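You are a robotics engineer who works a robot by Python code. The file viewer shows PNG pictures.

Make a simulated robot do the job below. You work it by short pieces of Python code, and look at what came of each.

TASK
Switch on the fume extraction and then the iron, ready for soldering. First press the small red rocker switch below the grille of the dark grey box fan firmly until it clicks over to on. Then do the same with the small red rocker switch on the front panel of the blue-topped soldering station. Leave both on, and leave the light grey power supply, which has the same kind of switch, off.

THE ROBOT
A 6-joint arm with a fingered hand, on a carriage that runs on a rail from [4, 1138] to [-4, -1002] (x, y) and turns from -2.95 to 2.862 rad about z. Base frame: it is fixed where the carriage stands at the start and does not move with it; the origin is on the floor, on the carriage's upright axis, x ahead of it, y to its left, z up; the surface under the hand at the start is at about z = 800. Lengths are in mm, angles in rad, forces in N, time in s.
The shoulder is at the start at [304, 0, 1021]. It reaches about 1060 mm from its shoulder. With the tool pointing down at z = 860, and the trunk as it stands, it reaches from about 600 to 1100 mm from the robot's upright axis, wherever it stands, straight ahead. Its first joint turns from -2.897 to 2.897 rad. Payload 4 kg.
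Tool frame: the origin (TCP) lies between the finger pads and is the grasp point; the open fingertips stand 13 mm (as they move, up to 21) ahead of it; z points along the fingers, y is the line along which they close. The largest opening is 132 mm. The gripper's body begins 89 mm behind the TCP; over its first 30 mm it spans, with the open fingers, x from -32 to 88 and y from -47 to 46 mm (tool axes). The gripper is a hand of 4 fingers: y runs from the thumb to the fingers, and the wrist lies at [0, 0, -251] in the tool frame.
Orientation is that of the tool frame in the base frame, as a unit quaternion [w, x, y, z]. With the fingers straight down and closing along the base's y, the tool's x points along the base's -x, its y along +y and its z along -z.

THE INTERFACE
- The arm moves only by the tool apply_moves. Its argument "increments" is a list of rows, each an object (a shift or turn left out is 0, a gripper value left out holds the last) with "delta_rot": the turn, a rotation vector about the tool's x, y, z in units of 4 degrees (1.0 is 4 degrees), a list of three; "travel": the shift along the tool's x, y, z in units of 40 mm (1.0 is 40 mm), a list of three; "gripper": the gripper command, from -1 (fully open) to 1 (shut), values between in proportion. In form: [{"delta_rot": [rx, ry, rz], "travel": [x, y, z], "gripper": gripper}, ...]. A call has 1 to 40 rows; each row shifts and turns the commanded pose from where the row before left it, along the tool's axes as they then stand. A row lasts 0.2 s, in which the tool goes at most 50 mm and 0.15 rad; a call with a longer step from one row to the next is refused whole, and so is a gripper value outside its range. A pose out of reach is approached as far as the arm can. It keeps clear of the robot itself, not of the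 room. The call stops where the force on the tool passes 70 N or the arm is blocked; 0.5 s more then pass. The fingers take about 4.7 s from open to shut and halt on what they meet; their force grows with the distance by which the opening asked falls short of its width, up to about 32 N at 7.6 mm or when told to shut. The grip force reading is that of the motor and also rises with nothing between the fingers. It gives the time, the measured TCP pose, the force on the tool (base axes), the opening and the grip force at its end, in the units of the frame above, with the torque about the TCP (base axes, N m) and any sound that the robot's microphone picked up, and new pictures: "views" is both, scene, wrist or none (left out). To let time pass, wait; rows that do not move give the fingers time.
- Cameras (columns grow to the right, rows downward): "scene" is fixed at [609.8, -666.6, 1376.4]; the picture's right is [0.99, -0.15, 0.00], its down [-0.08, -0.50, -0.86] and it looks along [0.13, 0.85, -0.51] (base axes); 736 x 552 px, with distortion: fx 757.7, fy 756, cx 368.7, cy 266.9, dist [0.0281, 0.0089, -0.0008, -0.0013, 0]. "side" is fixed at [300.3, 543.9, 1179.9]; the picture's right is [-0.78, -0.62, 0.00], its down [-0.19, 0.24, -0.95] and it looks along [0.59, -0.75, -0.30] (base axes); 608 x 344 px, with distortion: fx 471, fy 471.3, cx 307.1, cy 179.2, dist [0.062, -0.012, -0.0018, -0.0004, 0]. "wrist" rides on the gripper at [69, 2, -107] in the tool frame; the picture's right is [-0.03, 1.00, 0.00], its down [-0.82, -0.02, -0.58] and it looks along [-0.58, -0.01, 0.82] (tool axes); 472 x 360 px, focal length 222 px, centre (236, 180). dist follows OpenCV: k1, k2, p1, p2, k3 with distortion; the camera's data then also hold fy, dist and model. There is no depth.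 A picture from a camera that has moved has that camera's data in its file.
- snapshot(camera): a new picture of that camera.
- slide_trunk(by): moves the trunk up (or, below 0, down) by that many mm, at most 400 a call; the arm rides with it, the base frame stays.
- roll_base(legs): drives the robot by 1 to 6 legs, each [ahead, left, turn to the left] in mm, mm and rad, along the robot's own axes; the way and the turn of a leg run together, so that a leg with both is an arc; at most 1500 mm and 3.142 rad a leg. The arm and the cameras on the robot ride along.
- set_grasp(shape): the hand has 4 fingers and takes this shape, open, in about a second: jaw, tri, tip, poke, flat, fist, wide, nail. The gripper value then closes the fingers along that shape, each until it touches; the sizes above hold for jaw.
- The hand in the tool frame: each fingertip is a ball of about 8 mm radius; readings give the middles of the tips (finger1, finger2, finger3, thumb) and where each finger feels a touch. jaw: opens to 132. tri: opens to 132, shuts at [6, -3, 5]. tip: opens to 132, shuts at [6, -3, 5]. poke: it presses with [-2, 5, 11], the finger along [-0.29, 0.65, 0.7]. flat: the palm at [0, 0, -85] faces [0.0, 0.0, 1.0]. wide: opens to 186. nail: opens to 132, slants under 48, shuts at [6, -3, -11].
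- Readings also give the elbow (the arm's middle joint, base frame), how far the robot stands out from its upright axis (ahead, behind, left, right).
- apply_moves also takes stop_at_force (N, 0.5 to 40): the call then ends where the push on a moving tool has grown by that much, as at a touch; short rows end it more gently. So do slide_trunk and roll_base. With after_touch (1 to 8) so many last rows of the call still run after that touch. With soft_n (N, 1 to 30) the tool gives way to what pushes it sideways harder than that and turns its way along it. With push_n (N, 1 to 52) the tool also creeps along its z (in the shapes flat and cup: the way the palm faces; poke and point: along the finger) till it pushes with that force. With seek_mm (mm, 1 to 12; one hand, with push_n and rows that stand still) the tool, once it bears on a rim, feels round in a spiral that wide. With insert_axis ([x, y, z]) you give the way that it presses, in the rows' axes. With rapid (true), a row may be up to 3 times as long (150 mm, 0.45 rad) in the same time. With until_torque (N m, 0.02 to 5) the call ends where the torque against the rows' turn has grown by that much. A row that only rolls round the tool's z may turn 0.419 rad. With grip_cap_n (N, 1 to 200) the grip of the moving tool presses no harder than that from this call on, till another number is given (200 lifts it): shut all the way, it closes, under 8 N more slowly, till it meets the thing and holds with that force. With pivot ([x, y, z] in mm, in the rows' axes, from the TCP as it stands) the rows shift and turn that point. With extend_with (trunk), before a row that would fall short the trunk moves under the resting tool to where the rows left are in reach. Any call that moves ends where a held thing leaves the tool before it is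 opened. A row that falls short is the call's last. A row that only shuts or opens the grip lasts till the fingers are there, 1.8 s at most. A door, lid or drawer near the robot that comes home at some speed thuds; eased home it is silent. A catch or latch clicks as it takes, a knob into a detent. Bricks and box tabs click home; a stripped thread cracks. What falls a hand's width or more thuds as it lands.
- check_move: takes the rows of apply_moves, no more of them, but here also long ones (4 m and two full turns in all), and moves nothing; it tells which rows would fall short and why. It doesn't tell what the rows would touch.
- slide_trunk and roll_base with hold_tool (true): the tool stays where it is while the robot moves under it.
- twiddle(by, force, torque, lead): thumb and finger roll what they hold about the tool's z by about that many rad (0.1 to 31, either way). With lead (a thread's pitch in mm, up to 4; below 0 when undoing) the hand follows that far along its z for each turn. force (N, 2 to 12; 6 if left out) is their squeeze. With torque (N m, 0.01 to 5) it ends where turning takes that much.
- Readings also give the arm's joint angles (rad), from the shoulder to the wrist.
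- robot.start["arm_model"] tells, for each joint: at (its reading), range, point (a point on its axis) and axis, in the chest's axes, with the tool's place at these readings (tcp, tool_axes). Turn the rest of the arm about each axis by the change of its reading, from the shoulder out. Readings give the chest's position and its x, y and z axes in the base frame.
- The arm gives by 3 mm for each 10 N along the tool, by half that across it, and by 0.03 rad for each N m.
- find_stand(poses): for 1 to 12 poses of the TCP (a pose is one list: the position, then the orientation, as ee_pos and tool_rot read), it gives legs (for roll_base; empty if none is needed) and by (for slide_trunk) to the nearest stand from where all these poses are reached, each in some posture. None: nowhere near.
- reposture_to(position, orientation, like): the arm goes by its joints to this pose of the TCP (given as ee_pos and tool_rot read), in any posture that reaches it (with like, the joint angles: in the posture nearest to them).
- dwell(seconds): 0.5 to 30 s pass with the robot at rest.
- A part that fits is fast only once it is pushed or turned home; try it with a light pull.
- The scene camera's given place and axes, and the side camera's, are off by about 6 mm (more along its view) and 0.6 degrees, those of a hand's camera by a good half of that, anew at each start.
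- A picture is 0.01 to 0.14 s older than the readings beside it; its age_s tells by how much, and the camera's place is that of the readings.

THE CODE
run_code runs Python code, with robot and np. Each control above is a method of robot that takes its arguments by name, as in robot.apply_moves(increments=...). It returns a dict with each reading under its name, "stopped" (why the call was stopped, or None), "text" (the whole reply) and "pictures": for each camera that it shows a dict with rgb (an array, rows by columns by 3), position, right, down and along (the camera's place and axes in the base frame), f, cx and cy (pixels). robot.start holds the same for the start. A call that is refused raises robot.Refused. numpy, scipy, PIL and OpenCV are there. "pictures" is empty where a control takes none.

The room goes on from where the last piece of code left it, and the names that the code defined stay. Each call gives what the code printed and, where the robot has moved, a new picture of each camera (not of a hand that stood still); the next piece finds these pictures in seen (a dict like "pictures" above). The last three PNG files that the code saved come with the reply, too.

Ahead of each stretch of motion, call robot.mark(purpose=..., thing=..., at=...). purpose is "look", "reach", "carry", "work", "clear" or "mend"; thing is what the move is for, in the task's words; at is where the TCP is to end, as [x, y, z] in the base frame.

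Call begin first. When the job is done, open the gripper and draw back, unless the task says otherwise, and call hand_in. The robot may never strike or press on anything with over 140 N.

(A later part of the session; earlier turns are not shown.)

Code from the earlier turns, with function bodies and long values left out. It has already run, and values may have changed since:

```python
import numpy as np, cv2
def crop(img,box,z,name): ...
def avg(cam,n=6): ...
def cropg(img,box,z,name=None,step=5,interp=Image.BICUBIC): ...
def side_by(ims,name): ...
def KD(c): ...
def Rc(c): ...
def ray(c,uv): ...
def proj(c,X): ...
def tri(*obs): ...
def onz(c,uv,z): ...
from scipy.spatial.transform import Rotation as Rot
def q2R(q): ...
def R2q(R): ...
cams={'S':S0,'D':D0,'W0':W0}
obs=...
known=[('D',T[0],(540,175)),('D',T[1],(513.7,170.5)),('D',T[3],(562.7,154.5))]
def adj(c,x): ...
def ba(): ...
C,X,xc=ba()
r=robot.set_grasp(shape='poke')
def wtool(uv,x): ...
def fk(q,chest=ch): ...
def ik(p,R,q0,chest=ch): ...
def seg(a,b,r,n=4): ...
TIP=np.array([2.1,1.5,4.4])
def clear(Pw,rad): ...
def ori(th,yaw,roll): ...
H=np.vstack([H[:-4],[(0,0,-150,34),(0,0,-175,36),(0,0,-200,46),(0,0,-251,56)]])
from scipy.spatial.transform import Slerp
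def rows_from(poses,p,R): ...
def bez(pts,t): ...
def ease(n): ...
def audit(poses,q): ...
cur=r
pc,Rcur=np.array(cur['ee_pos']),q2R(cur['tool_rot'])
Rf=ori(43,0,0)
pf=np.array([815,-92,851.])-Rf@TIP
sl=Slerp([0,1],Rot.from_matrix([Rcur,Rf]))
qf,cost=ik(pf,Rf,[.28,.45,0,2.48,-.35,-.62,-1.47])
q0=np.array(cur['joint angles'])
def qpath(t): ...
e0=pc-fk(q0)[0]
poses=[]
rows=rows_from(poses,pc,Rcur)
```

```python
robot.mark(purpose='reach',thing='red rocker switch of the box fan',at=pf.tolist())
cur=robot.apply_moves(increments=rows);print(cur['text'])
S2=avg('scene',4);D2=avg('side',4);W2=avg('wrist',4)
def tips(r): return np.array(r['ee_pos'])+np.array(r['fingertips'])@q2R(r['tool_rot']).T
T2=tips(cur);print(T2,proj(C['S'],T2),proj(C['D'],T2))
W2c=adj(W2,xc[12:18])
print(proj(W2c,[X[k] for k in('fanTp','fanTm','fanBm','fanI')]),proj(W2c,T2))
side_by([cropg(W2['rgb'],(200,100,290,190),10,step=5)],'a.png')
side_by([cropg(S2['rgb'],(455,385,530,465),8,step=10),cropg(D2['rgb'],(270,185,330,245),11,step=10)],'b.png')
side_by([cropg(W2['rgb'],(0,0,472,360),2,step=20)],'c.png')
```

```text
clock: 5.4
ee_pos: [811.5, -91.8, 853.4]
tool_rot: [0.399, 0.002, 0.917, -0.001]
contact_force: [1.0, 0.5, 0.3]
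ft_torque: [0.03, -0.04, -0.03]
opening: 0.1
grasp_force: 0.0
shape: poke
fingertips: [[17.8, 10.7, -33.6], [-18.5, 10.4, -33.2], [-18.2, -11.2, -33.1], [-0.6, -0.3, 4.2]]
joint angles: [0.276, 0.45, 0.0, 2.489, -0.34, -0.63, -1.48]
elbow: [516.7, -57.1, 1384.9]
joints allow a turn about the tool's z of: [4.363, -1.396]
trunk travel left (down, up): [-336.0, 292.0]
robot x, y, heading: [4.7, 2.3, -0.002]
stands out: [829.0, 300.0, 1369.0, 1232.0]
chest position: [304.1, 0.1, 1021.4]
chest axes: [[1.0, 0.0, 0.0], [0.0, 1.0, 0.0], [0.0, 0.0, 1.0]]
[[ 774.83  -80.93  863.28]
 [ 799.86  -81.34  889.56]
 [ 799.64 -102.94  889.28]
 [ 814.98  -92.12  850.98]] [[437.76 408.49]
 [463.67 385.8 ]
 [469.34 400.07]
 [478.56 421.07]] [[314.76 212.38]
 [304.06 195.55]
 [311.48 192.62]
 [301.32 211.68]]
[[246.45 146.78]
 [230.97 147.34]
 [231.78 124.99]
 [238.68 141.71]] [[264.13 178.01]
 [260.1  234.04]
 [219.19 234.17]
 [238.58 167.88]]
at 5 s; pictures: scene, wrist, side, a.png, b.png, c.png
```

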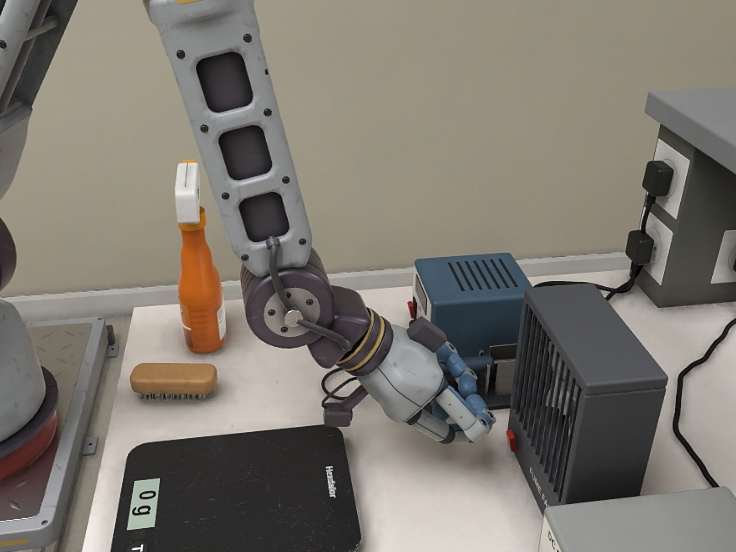

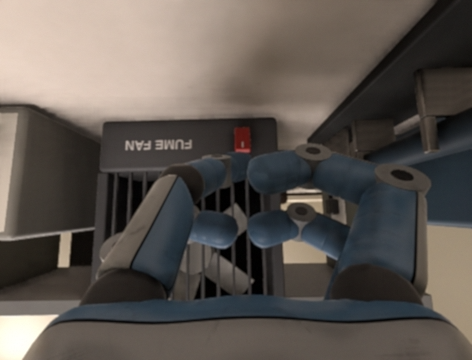

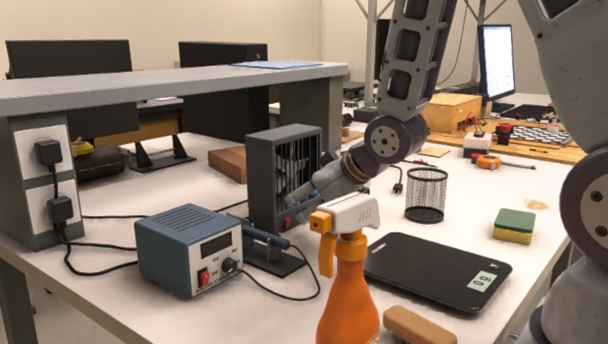

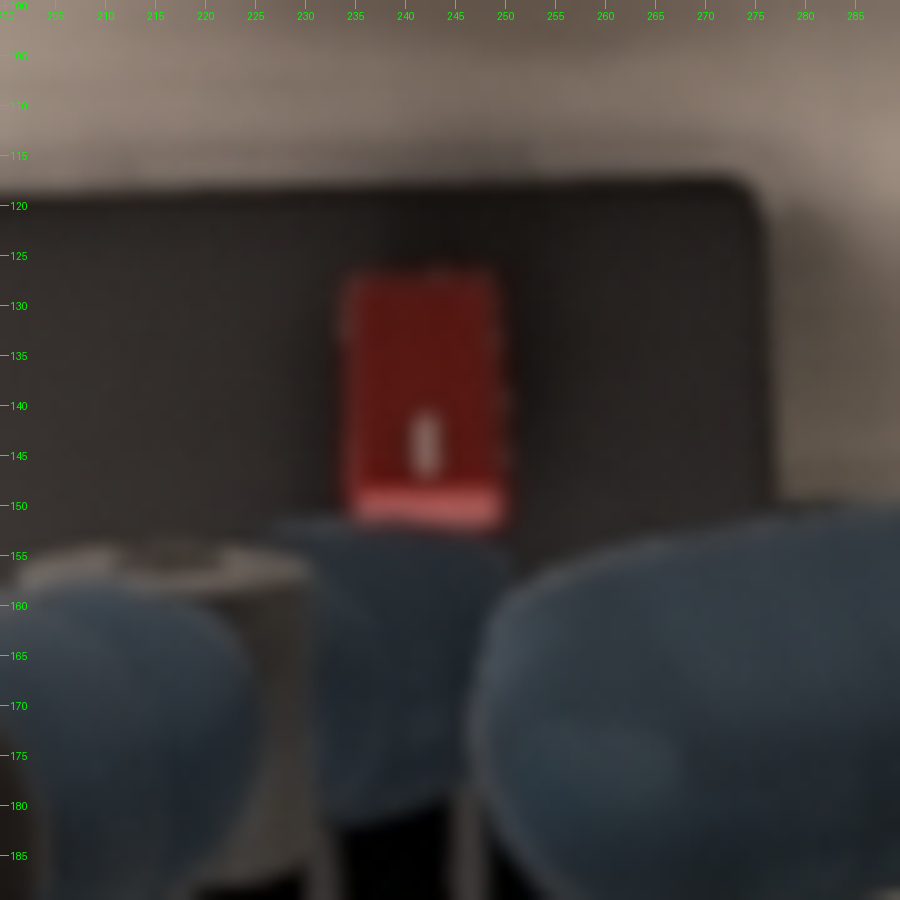

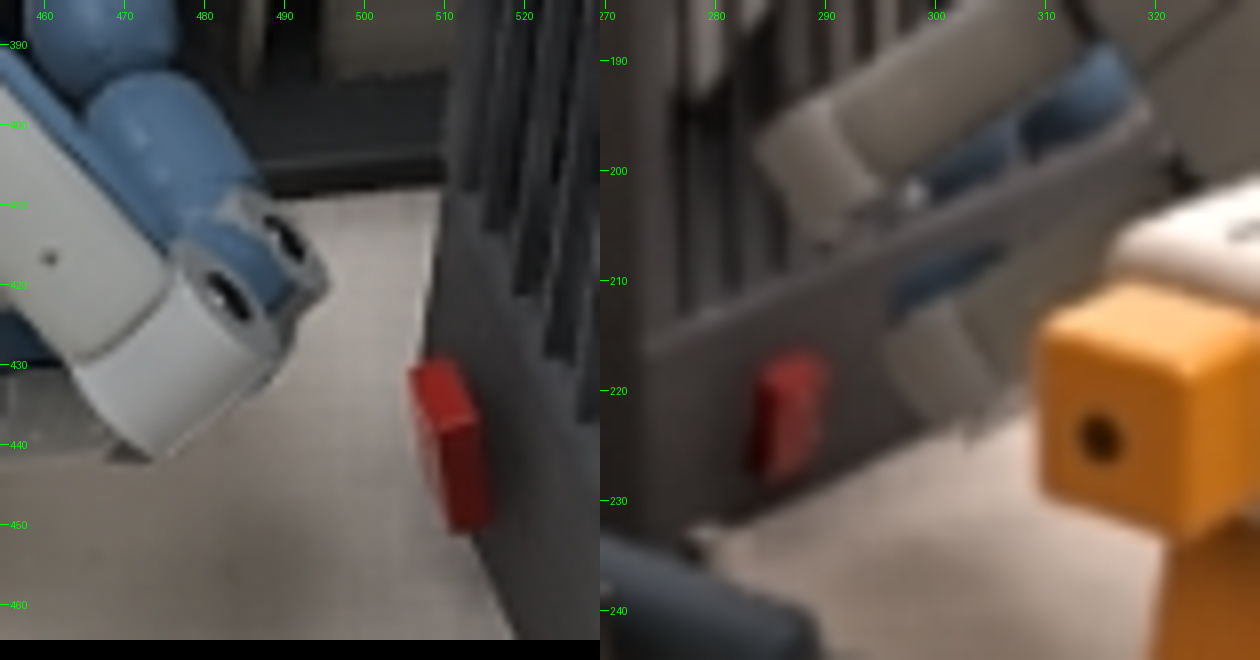

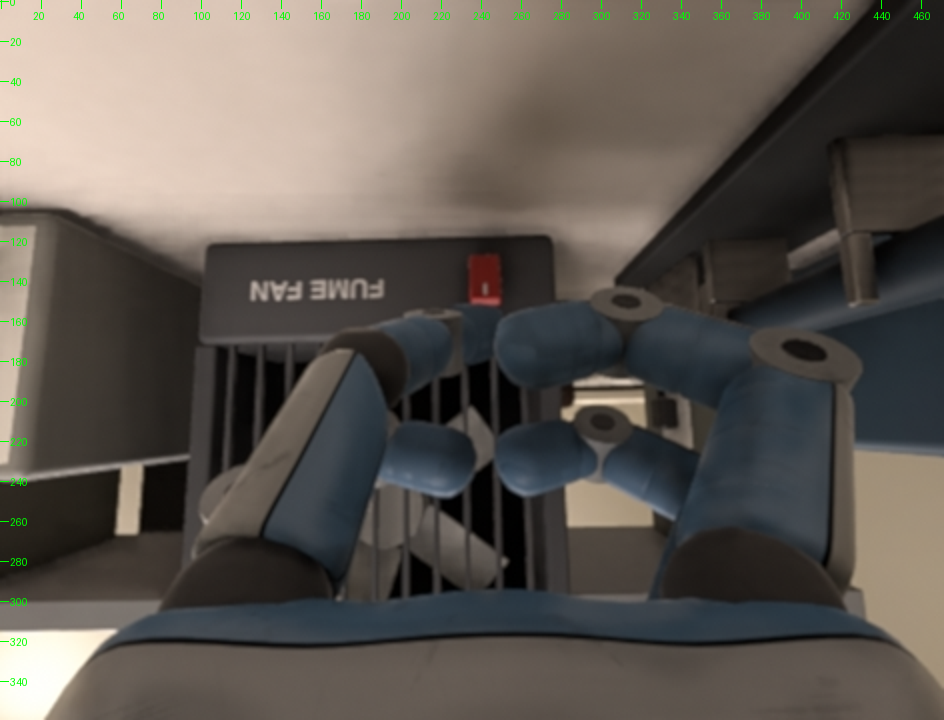

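```python
cams['W2']=W2
obs['fanTp']['W2']=(250,148.3);obs['fanTm']['W2']=(234.3,148.7);obs['fanBm']['W2']=(234.3,126.8);obs['fanI']['W2']=(242.1,143.9)
obs['fanBp']={'D':(284.7,228.3),'W2':(249,126.5)}
C,X,xc=ba()
print(proj(C['W2'],T2))
rr=[robot.snapshot(camera='wrist') for i in range(3)]
print([x.get('fingertips') for x in rr]);print(rr[0]['text'])
```

```text
cost 15.119477738741857 [[-0.09 -0.73  2.41 -0.93 -0.59  0.47]
 [ 0.15 -0.2  -1.31  0.86 -0.1   0.18]
 [-1.02 -0.2  -2.7   0.47 -0.24  0.34]]
fanTp [849.27 -82.66 829.03] [3.18 3.04 1.66]
fanTm [848.85 -95.06 829.28] [3.13 3.1  1.66]
fanBm [852.28 -94.75 809.85] [3.19 3.1  1.84]
fanI [849.68 -88.88 825.04] [3.15 3.07 1.72]
stTp [793.95 164.14 838.17] [3.23 3.08 1.92]
stTm [794.51 152.73 837.91] [3.21 3.05 1.9 ]
stBm [797.8  153.82 818.47] [3.26 3.06 2.  ]
d1 [471.53 -82.34 816.34] [1.46 2.87 1.65]
d2 [496.53 -82.19 816.58] [1.52 2.87 1.64]
d3 [ 496.63 -143.93  817.29] [1.48 2.91 1.63]
d4 [ 471.55 -143.65  816.84] [1.44 2.9  1.66]
dispTL [802.64 159.45 883.06] [3.23 3.07 1.71]
dispBR [803.22  98.96 859.41] [3.13 3.03 1.77]
dispTR [803.16  98.87 883.03] [3.12 3.05 1.64]
stand1 [743.98  48.69 803.87] [3.01 3.39 2.34]
knobmark [787.22 118.59 829.22] [3.31 3.31 2.2 ]
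fanA [859.69 -60.28 987.46] [3.43 3.91 2.11]
fanB [ 860.28 -208.32  988.02] [3.35 4.08 2.42]
fanC [ 928.1  -208.1   988.98] [3.84 4.1  2.46]
fanD [930.09 -60.43 988.32] [3.9  3.95 2.22]
stA [805.83 180.88 891.8 ] [3.67 3.65 2.34]
stB [806.28  75.53 890.91] [3.43 3.7  2.27]
stD [932.73 181.54 890.94] [4.47 3.73 2.53]
ironEnd [757.45  16.83 841.52] [3.11 3.7  2.44]
fanBp [852.43 -82.8  809.85] [3.44 3.03 1.9 ]
[[263.08 177.54]
 [259.15 232.59]
 [218.98 232.7 ]
 [238.09 167.61]]
[None, None, None]
taken
at 5 s; pictures: none, as the robot has not moved
```

```python
TIP=np.array([-0.6,-0.3,4.2])
H=np.vstack([H,[(x,y,z,2) for x in(-58,) for y in(-20,20) for z in(-95,-135)]])
pc,Rcur=np.array(cur['ee_pos']),q2R(cur['tool_rot'])
t0=pc+Rcur@TIP
way=[bez([t0,[823,-90.5,826],[835,-90.5,826]],t) for t in (.2,.45,.7,.88,1)]
poses=[(w-Rf@TIP,Rf) for w in way]
robot.mark(purpose='reach',thing='red rocker switch of the box fan',at=poses[-1][0].tolist())
cur=robot.apply_moves(increments=rows_from(poses,pc,Rcur));print(cur['ee_pos'],cur['contact_force'],tips(cur)[3],cur['stopped'])
pc,Rcur=np.array(cur['ee_pos']),q2R(cur['tool_rot'])
poses=[(np.array([x,-90.5,826])-Rf@TIP,Rf) for x in np.arange(836,848.1,1)]
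robot.mark(purpose='work',thing='red rocker switch of the box fan',at=poses[-1][0].tolist())
cur=robot.apply_moves(increments=rows_from(poses,pc,Rcur),stop_at_force=7);print(cur['text'],tips(cur))
S3=avg('scene',2);D3=avg('side',2);W3=avg('wrist',1)
side_by([cropg(W3['rgb'],(200,120,290,210),10,step=5)],'a.png')
side_by([cropg(S3['rgb'],(470,400,545,480),8,step=10),cropg(D3['rgb'],(260,185,320,245),11,step=10)],'b.png')
```

```text
[831.4, -90.6, 830.6] [-2.1, -0.1, -0.6] [834.84 -89.88 827.4 ] None
clock: 9.9
ee_pos: [846.9, -89.7, 829.0]
tool_rot: [0.399, -0.002, 0.917, 0.001]
contact_force: [-1.2, 0.0, -0.5]
ft_torque: [0.0, -0.02, -0.01]
opening: 0.1
grasp_force: 0.0
shape: poke
fingertips: [[17.8, 10.7, -33.6], [-18.5, 10.4, -33.2], [-18.2, -11.2, -33.1], [0.3, 0.4, 4.8]]
touch: [-, -, -, [-6.9, 0.1, 11.7]]
joint angles: [0.248, 0.553, 0.0, 2.391, -0.316, -0.634, -1.489]
elbow: [552.8, -62.8, 1359.0]
joints allow a turn about the tool's z of: [4.363, -1.396]
trunk travel left (down, up): [-336.0, 292.0]
robot x, y, heading: [4.7, 2.3, -0.002]
stands out: [864.0, 300.0, 1369.0, 1232.0]
chest position: [304.0, 0.1, 1021.4]
chest axes: [[1.0, 0.0, 0.0], [0.0, 1.0, 0.0], [0.0, 0.0, 1.0]] [[ 810.13  -79.17  838.88]
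 [ 835.17  -79.36  865.17]
 [ 835.14 -100.96  864.88]
 [ 850.21  -89.28  825.51]]
at 10 s; pictures: scene, wrist, side, a.png, b.png
```

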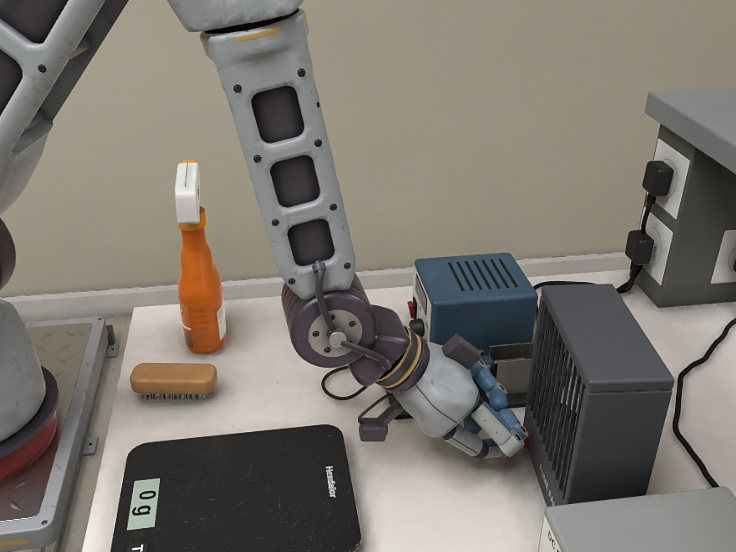

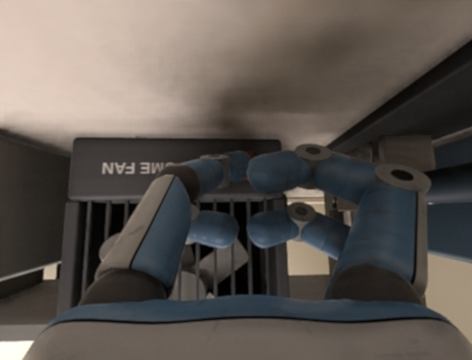

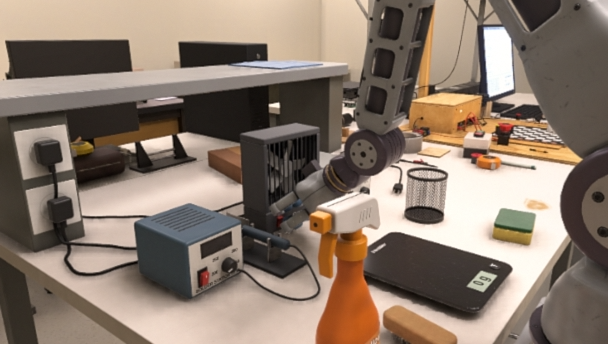

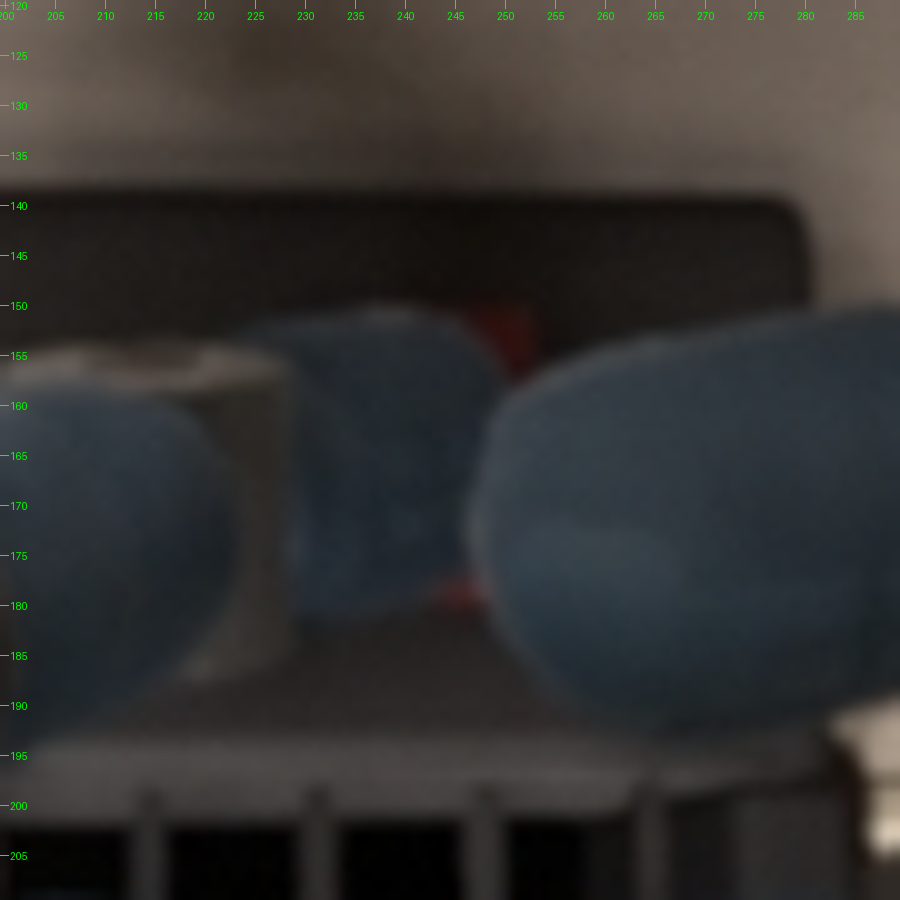

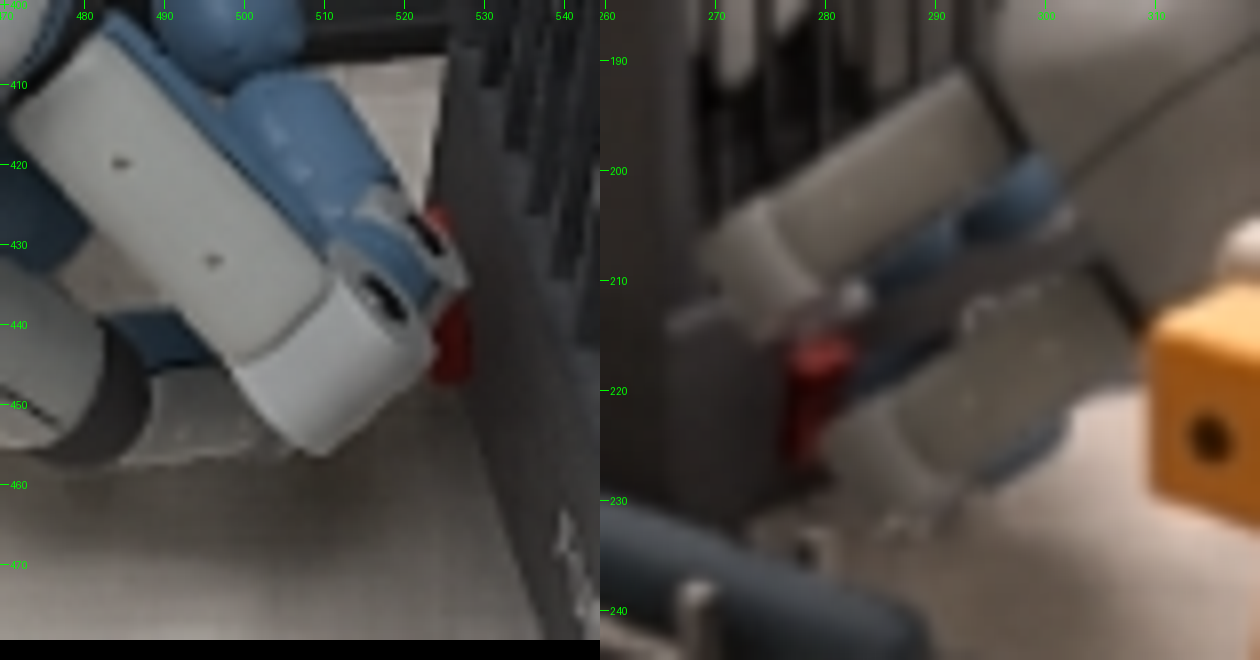

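```python
S3=avg('scene',6);D3=avg('side',6);W3=avg('wrist',8)
def gam(im,g=.55): return (255*(im/255.)**g).astype(np.uint8)
side_by([cropg(gam(W3['rgb']),(40,110,320,320),4,step=10)],'a.png')
side_by([cropg(S3['rgb'],(495,270,680,520),4,step=20),cropg(D3['rgb'],(230,115,330,245),6,step=10)],'b.png')
side_by([cropg(gam(W3['rgb']),(220,135,270,195),12,step=5),cropg(gam(S3['rgb']),(505,412,540,457),16,step=5)],'c.png')
```

```text
at 10 s; pictures: a.png, b.png, c.png
```

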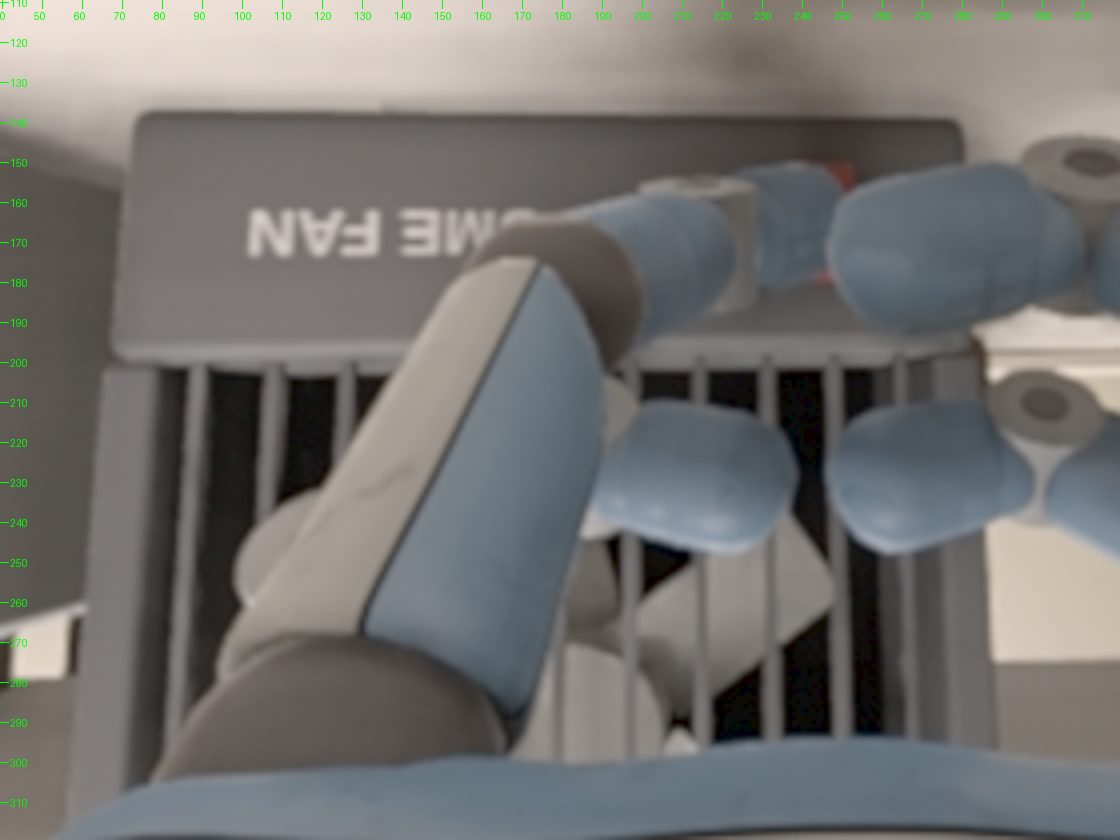

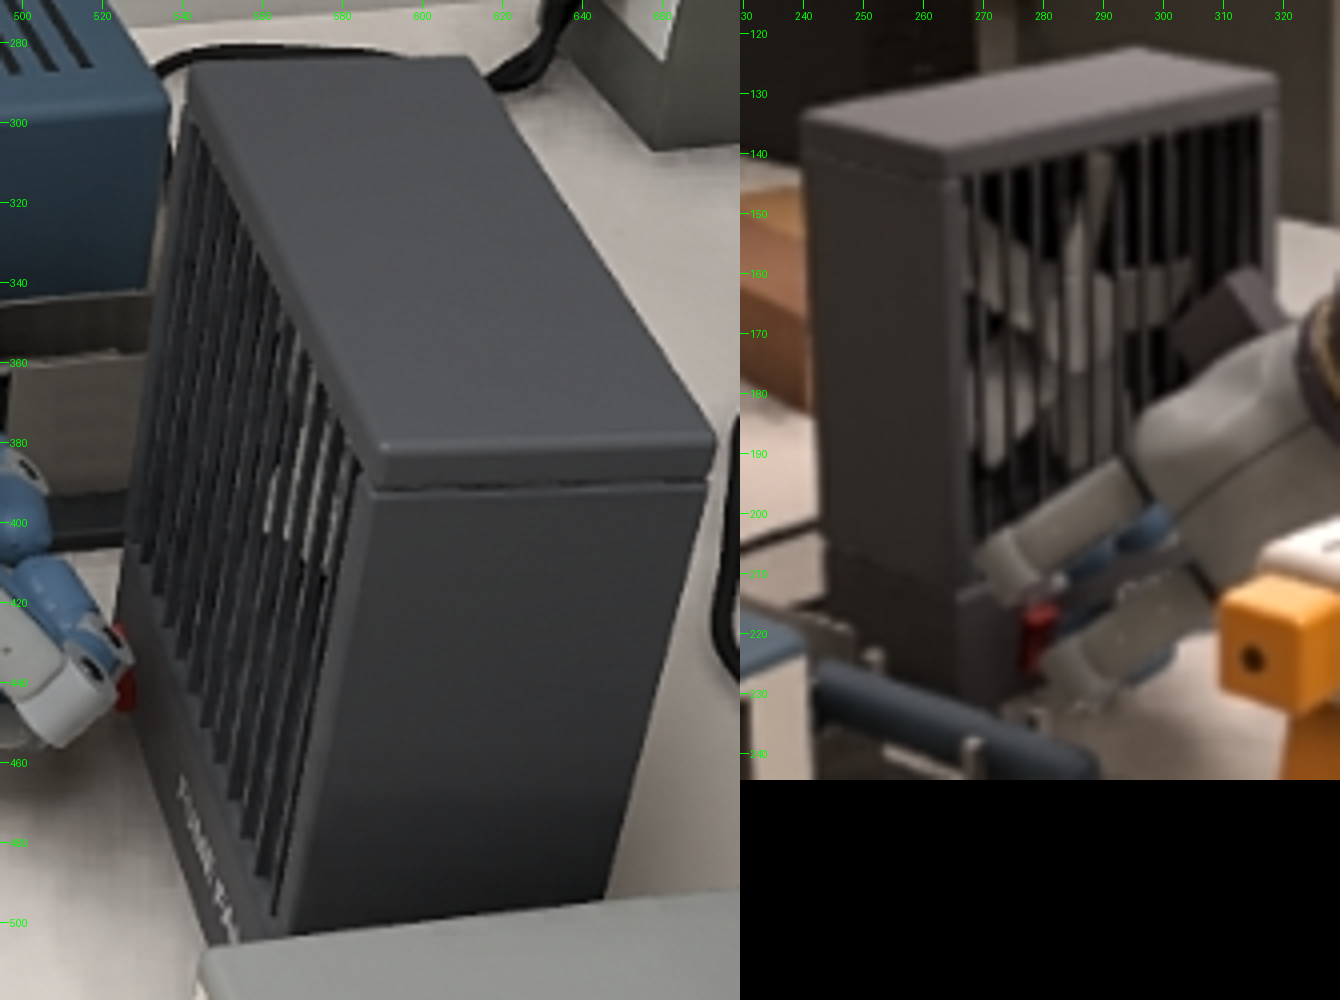

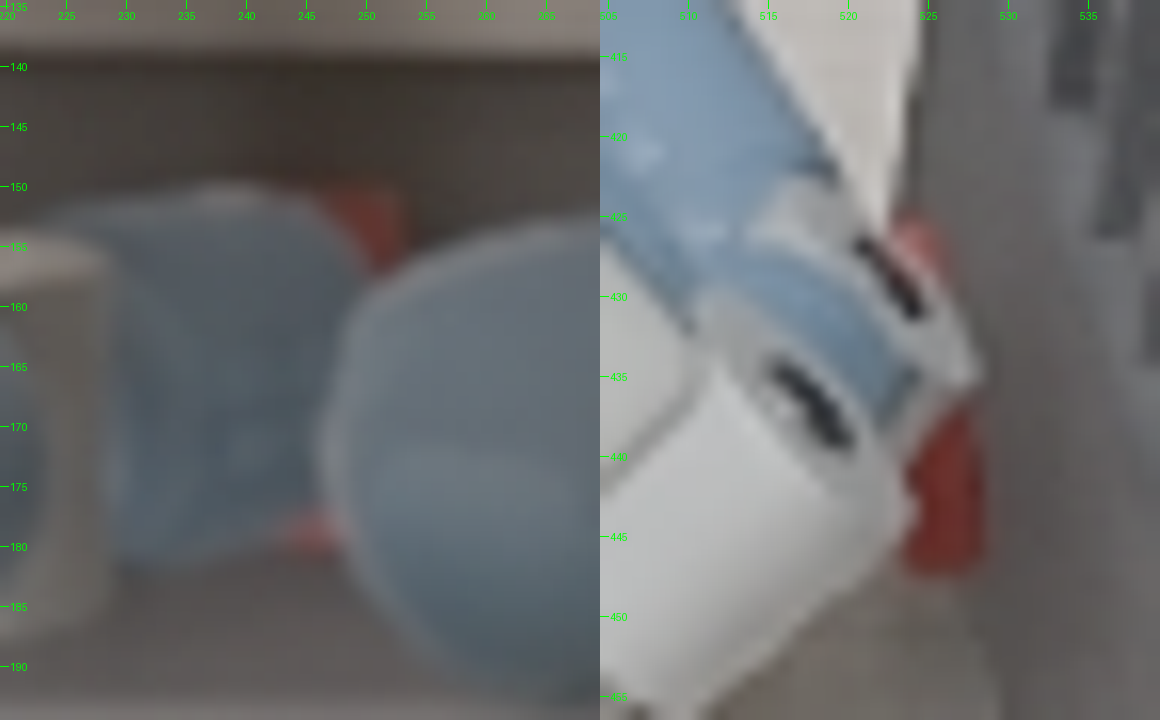

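```python
def fanshift(uvs):
    A=np.array([onz(C['S'],obs[k]['S'],988) for k in('fanA','fanB','fanC','fanD')]);B=np.array([onz(C['S'],u,988) for u in uvs])
    a,b=A-A.mean(0),B-B.mean(0);ang=np.arctan2((a[:,0]*b[:,1]-a[:,1]*b[:,0]).sum(),(a*b).sum())
    Rz=Rot.from_euler('z',ang).as_matrix();t=B.mean(0)-Rz@A.mean(0)
    print('fan moved',B.mean(0)-A.mean(0),np.degrees(ang),'res',np.abs(A@Rz.T+t-B).max());return Rz,t
Rz,tz=fanshift([(542,285.5),(590,381),(673,378),(612,283.5)])
ks=('fanTp','fanTm','fanBp','fanBm','fanI')
Xn=np.array([Rz@X[k]+tz for k in ks]);print(Xn)
W3c=adj(W3,xc[12:18]);T3=tips(cur)
print(proj(W3c,Xn),proj(W3c,T3),proj(W3,T3),proj(C['S'],Xn),proj(C['D'],Xn))
for nm,c in(('nom',W3),('adj',W3c)):
    for uv,x in[((253,150),861),((246,180),863),((246,177),858)]:
        o,d=ray(c,uv);print(nm,uv,o+d*(x-o[0])/d[0])
for nm,c in(('nom',W2),('adj',C['W2'])):
    for k,x in zip(ks,(842,842,845.4,845.4,843)):
        o,d=ray(c,obs[k]['W2']);print(nm,k,o+d*(x-o[0])/d[0])
```

```text
fan moved [11.06  0.61  0.  ] -5.696474802201595 res 1.2787269823253382
[[865.66 -77.79 829.03]
 [864.01 -90.09 829.28]
 [868.8  -78.25 809.85]
 [867.45 -90.12 809.85]
 [865.45 -84.02 825.04]]
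[[255.22 175.53]
 [237.56 175.85]
 [253.5  149.93]
 [237.04 149.76]
 [246.15 170.  ]] [[262.03 178.49]
 [258.41 233.31]
 [218.32 233.41]
 [238.61 166.61]] [[259.28 177.67]
 [256.02 237.18]
 [212.69 237.33]
 [235.18 165.4 ]] [[519.42 425.62]
 [521.79 433.59]
 [520.53 439.35]
 [523.02 447.28]
 [520.78 432.56]] [[277.75 218.45]
 [282.58 216.64]
 [276.88 227.09]
 [281.42 225.35]
 [280.   219.41]]
nom (253, 150) [861.   -77.76 813.46]
nom (246, 180) [863.   -82.67 832.61]
nom (246, 177) [858.  -82.8 831.4]
adj (253, 150) [861.   -79.17 812.01]
adj (246, 180) [863.   -84.37 832.4 ]
adj (246, 177) [858.   -84.51 831.07]
nom fanTp [842.   -81.44 832.6 ]
nom fanTm [842.   -92.75 832.63]
nom fanBp [845.4  -81.58 814.91]
nom fanBm [845.4  -92.54 814.86]
nom fanI [843.   -87.04 828.89]
adj fanTp [842.   -82.96 831.1 ]
adj fanTm [842.   -94.91 831.15]
adj fanBp [845.4  -83.13 812.5 ]
adj fanBm [845.4  -94.71 812.47]
adj fanI [843.   -88.88 827.22]
at 10 s; pictures: none, as the robot has not moved
```

```python
def rel(ds,**kw):
    global cur
    R=q2R(cur['tool_rot'])
    cur=robot.apply_moves(increments=[{'travel':(R.T@np.array(d,float)/40).tolist()} for d in ds],**kw)
    print('tip',tips(cur)[3],'F',cur['contact_force'],'touch',cur.get('touch'),'stopped',cur['stopped'],[l for l in cur['text'].split('\n') if 'sound' in l.lower() or 'click' in l.lower() or 'heard' in l.lower()])
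    return cur
robot.mark(purpose='mend',thing='red rocker switch of the box fan',at=(np.array(cur['ee_pos'])+[-3,5,4.5]).tolist())
rel([(-3,0.5,0.5),(-1.5,2.5,2),(1.5,2,2),(0,0,0),(0,0,0)])
print(cur['text'])
S4=avg('scene',4);D4=avg('side',4);W4=avg('wrist',6)
side_by([cropg(gam(W4['rgb']),(215,125,265,195),12,step=5),cropg(gam(S4['rgb']),(505,412,540,457),16,step=5)],'c.png')
side_by([cropg(gam(D4['rgb']),(265,200,305,240),16,step=5)],'b.png')
```

```text
tip [846.61 -83.98 830.81] F [0.5, 0.7, 0.5] touch None stopped None []
clock: 11.0
ee_pos: [843.3, -84.4, 834.3]
tool_rot: [0.399, -0.002, 0.917, 0.001]
contact_force: [0.5, 0.7, 0.5]
mean force: [0.09, 0.17, -0.17]
ft_torque: [-0.02, 0.0, -0.02]
opening: 0.1
grasp_force: 0.1
shape: poke
fingertips: [[17.8, 10.7, -33.6], [-18.5, 10.4, -33.2], [-18.2, -11.2, -33.1], [0.3, 0.4, 4.8]]
joint angles: [0.236, 0.539, 0.0, 2.405, -0.3, -0.632, -1.491]
elbow: [548.5, -59.6, 1363.4]
joints allow a turn about the tool's z of: [4.363, -1.396]
trunk travel left (down, up): [-336.0, 292.0]
robot x, y, heading: [4.7, 2.3, -0.002]
stands out: [860.0, 300.0, 1369.0, 1232.0]
chest position: [304.0, 0.1, 1021.4]
chest axes: [[1.0, 0.0, 0.0], [0.0, 1.0, 0.0], [0.0, 0.0, 1.0]]
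at 11 s; pictures: scene, wrist, side, c.png, b.png
```

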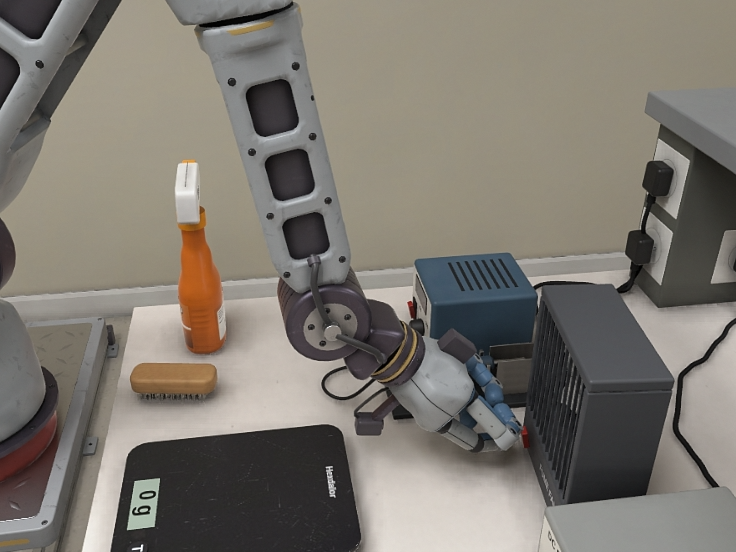

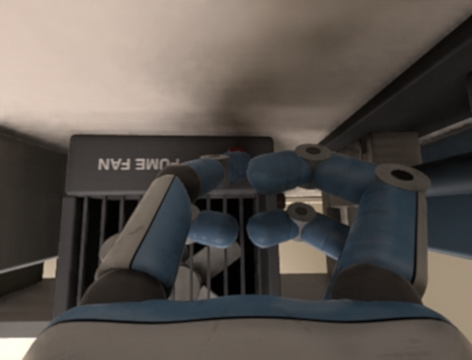

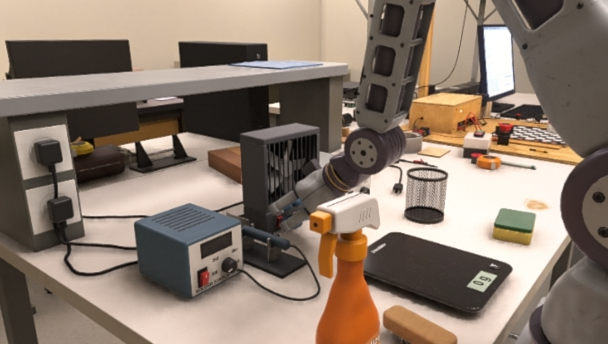

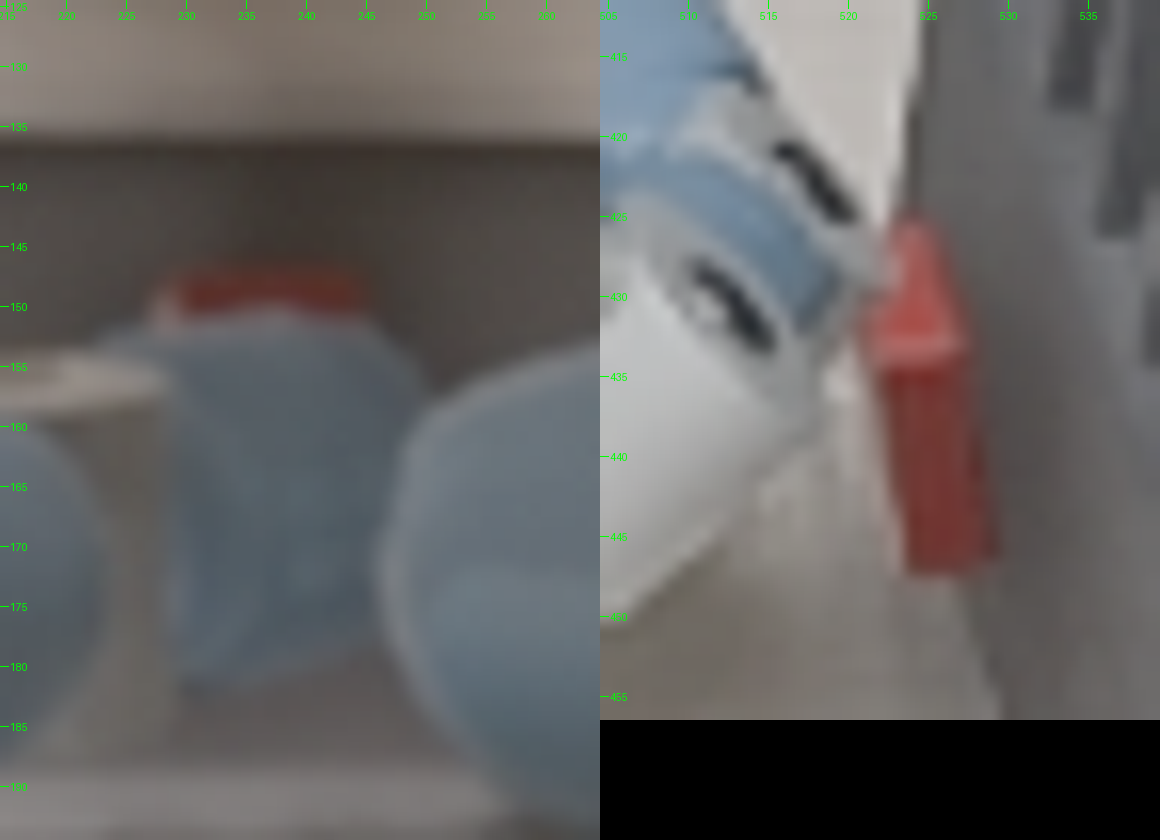

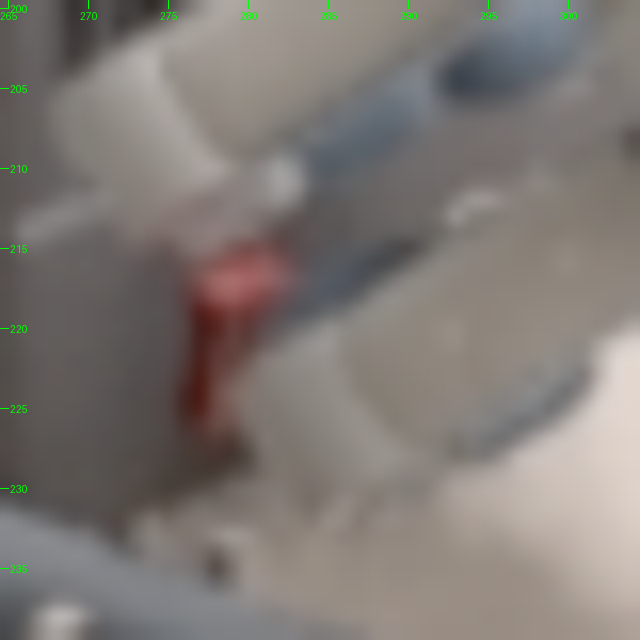

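```python
robot.mark(purpose='work',thing='red rocker switch of the box fan',at=(np.array(cur['ee_pos'])+[8,-.7,3]).tolist())
rel([(1.5,-.1,.5),(1.5,-.1,.5)]+[(1.25,-.125,.5)]*4+[(0,0,0)]*2,stop_at_force=8)
print(cur['text'])
S5=avg('scene',1);D5=avg('side',1);W5=avg('wrist',1)
side_by([cropg(gam(W5['rgb']),(215,125,265,195),12,step=5),cropg(gam(S5['rgb']),(505,412,540,457),16,step=5)],'c.png')
side_by([cropg(gam(D5['rgb']),(230,115,330,245),7,step=10)],'b.png')
```

```text
tip [854.21 -85.88 832.01] F [-2.5, 0.7, 0.5] touch [None, None, None, [-8.3, 0.1, 12.1]] stopped None ['heard: click']
clock: 12.8
ee_pos: [850.9, -86.3, 835.5]
tool_rot: [0.399, -0.002, 0.917, 0.001]
contact_force: [-2.5, 0.7, 0.5]
mean force: [-1.22, -0.36, 0.07]
ft_torque: [0.01, -0.03, 0.01]
opening: 0.1
grasp_force: 0.0
shape: poke
fingertips: [[17.8, 10.7, -33.6], [-18.5, 10.4, -33.2], [-18.2, -11.2, -33.1], [0.3, 0.4, 4.8]]
touch: [-, -, -, [-8.3, 0.1, 12.1]]
joint angles: [0.236, 0.538, 0.0, 2.384, -0.309, -0.611, -1.48]
elbow: [548.5, -59.6, 1363.4]
joints allow a turn about the tool's z of: [4.363, -1.396]
trunk travel left (down, up): [-336.0, 292.0]
robot x, y, heading: [4.7, 2.3, -0.002]
stands out: [868.0, 300.0, 1369.0, 1232.0]
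chest position: [304.0, 0.1, 1021.4]
chest axes: [[1.0, 0.0, 0.0], [0.0, 1.0, 0.0], [0.0, 0.0, 1.0]]
heard: click
at 15 s; pictures: scene, wrist, side, c.png, b.png
```

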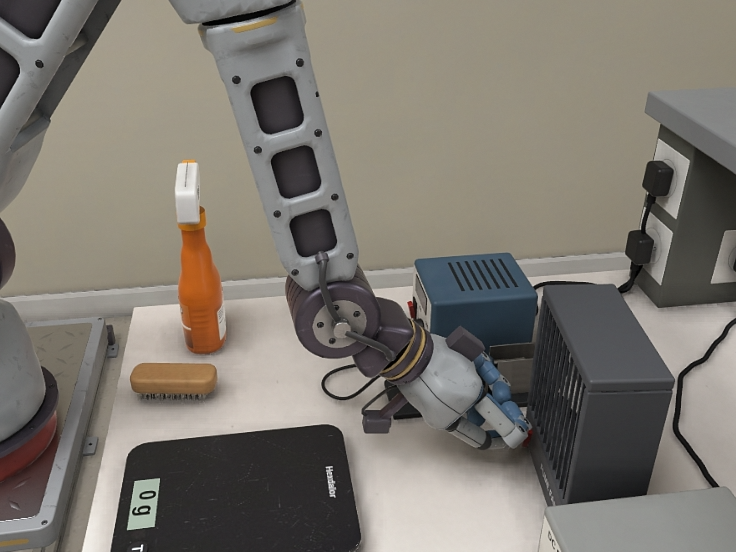

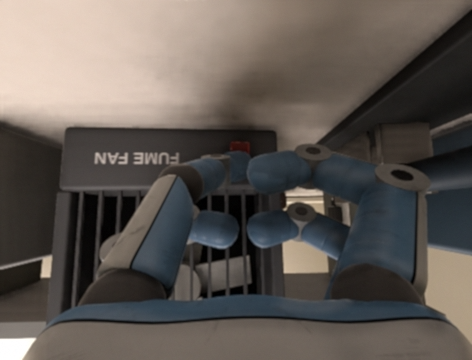

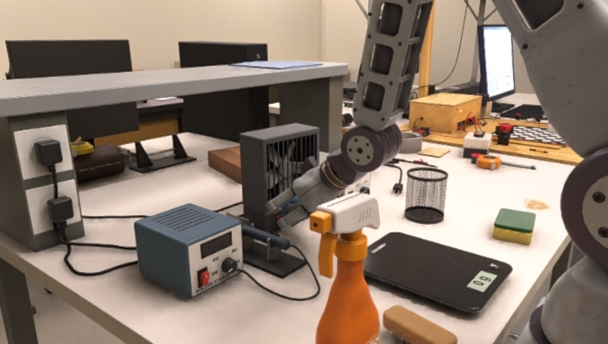

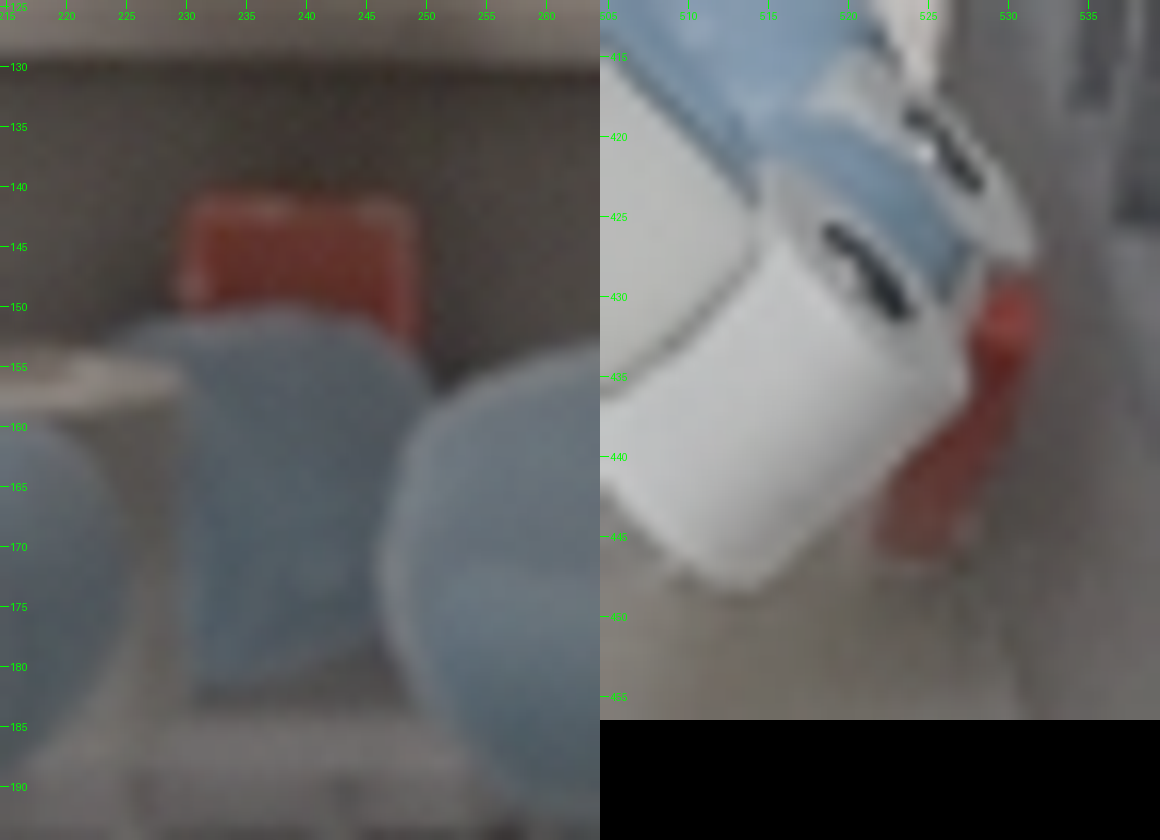

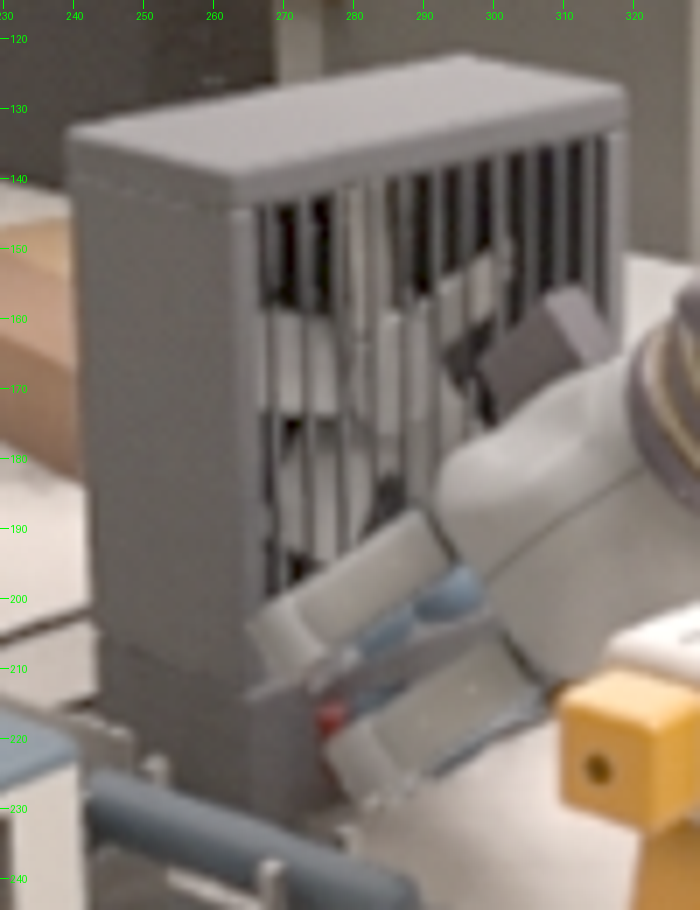

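```python
def tw(p,q,v): return np.array(p)+q2R(q)@np.array(v,float)
qq=[0.399,0,0.917,0]
def wt(c,p,q,uv,x):
    o,d=ray(c,uv);R=q2R(q);o=R.T@(o-np.array(p));d=R.T@d;return o+d*(x-o[0])/d[0]
for c in (W2,C['W2']):
    print([wt(c,[811.5,-91.8,853.4],qq,uv,x) for uv,x in(((401,174),28),((312,149.5),27),((301,210),-9))])
PIP=(-28,-57,-47);DIP=(-27,-33,-25.5)
for p,a,b in[([811.5,-91.8,853.4],(482.7,421.3),(489.7,414.3)),([846.9,-89.7,829.0],(517,436.7),(522.5,428.8)),([843.3,-84.4,834.3],(512.8,430.7),(518,422.8)),([850.9,-86.3,835.5],(521,428.5),(526,421))]:
    print(proj(C['S'],tw(p,qq,PIP))-a,proj(C['S'],tw(p,qq,DIP))-b)
known+=[('S',tw([811.5,-91.8,853.4],qq,PIP),(482.7,421.3)),('S',tw([850.9,-86.3,835.5],qq,DIP),(526,421))]
C,X,xc=ba()
print('head rear',tri((C['S'],(184.5,191.5)),(C['D'],(366,193.5))),'head front',tri((C['S'],(187,162)),(C['D'],(326.5,206))))
```

```text
[array([ 28.  ,  53.47, -48.58]), array([ 27.  ,  31.12, -28.97]), array([ -9.  ,  32.9 , -24.91])]
[array([ 28.  ,  58.46, -47.65]), array([ 27.  ,  32.88, -25.76]), array([ -9.  ,  33.1 , -26.28])]
[-2.47  0.29] [-2.52  1.15]
[-2.7  -0.46] [-2.83  0.86]
[-3.46 -2.23] [-3.1  -0.57]
[-3.05 -0.45] [-2.83  0.81]
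cost 15.870846365934955 [[-0.36 -0.4   2.85 -1.02 -0.45  0.48]
 [ 0.48 -0.18 -0.93  0.96 -0.14  0.39]
 [-1.04 -0.44 -2.6   0.3  -0.5   0.56]]
fanTp [846.8  -82.65 829.1 ] [1.12 1.59 1.47]
fanTm [846.41 -94.89 829.33] [1.08 1.55 1.47]
fanBm [849.82 -94.61 810.15] [1.12 1.59 1.54]
fanI [847.22 -88.79 825.17] [1.09 1.59 1.49]
stTp [791.56 163.25 838.33] [1.36 2.37 1.65]
stTm [792.12 151.89 838.05] [1.31 2.31 1.63]
stBm [795.38 152.97 818.71] [1.34 2.32 1.69]
d1 [470.66 -82.81 816.79] [1.09 1.79 1.12]
d2 [495.56 -82.64 817.02] [1.08 1.77 1.13]
d3 [ 495.7  -144.17  817.74] [1.09 1.66 1.1 ]
d4 [ 470.75 -143.94  817.32] [1.15 1.68 1.12]
dispTL [800.24 158.63 882.99] [1.35 2.35 1.52]
dispBR [800.86  98.32 859.46] [1.22 2.19 1.54]
dispTR [800.81  98.27 882.94] [1.24 2.22 1.46]
stand1 [741.85  48.16 804.16] [1.56 2.61 2.04]
knobmark [784.89 117.85 829.4 ] [1.68 2.59 1.96]
fanA [857.32 -60.23 986.79] [1.88 3.   2.03]
fanB [ 857.98 -207.8   987.31] [1.91 2.82 2.36]
fanC [ 925.54 -207.5   988.22] [2.25 2.73 2.38]
fanD [927.45 -60.32 987.6 ] [2.18 2.98 2.13]
stA [803.41 179.99 891.7 ] [2.15 3.09 2.2 ]
stB [803.94  75.01 890.76] [1.92 3.02 2.16]
stD [929.76 180.7  890.74] [2.54 3.13 2.44]
ironEnd [755.32  16.44 841.63] [1.76 2.92 2.25]
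fanBp [849.99 -82.79 810.15] [1.75 1.62 1.62]
head rear (array([ 530.88,  150.72, 1018.  ]), [array([ 1. , -0.8]), array([1.2, 0.8])]) head front (array([ 530.85,  220.17, 1025.36]), [array([ 0.7, -0.6]), array([0.9, 0.7])])
at 15 s; pictures: none, as the robot has not moved
```

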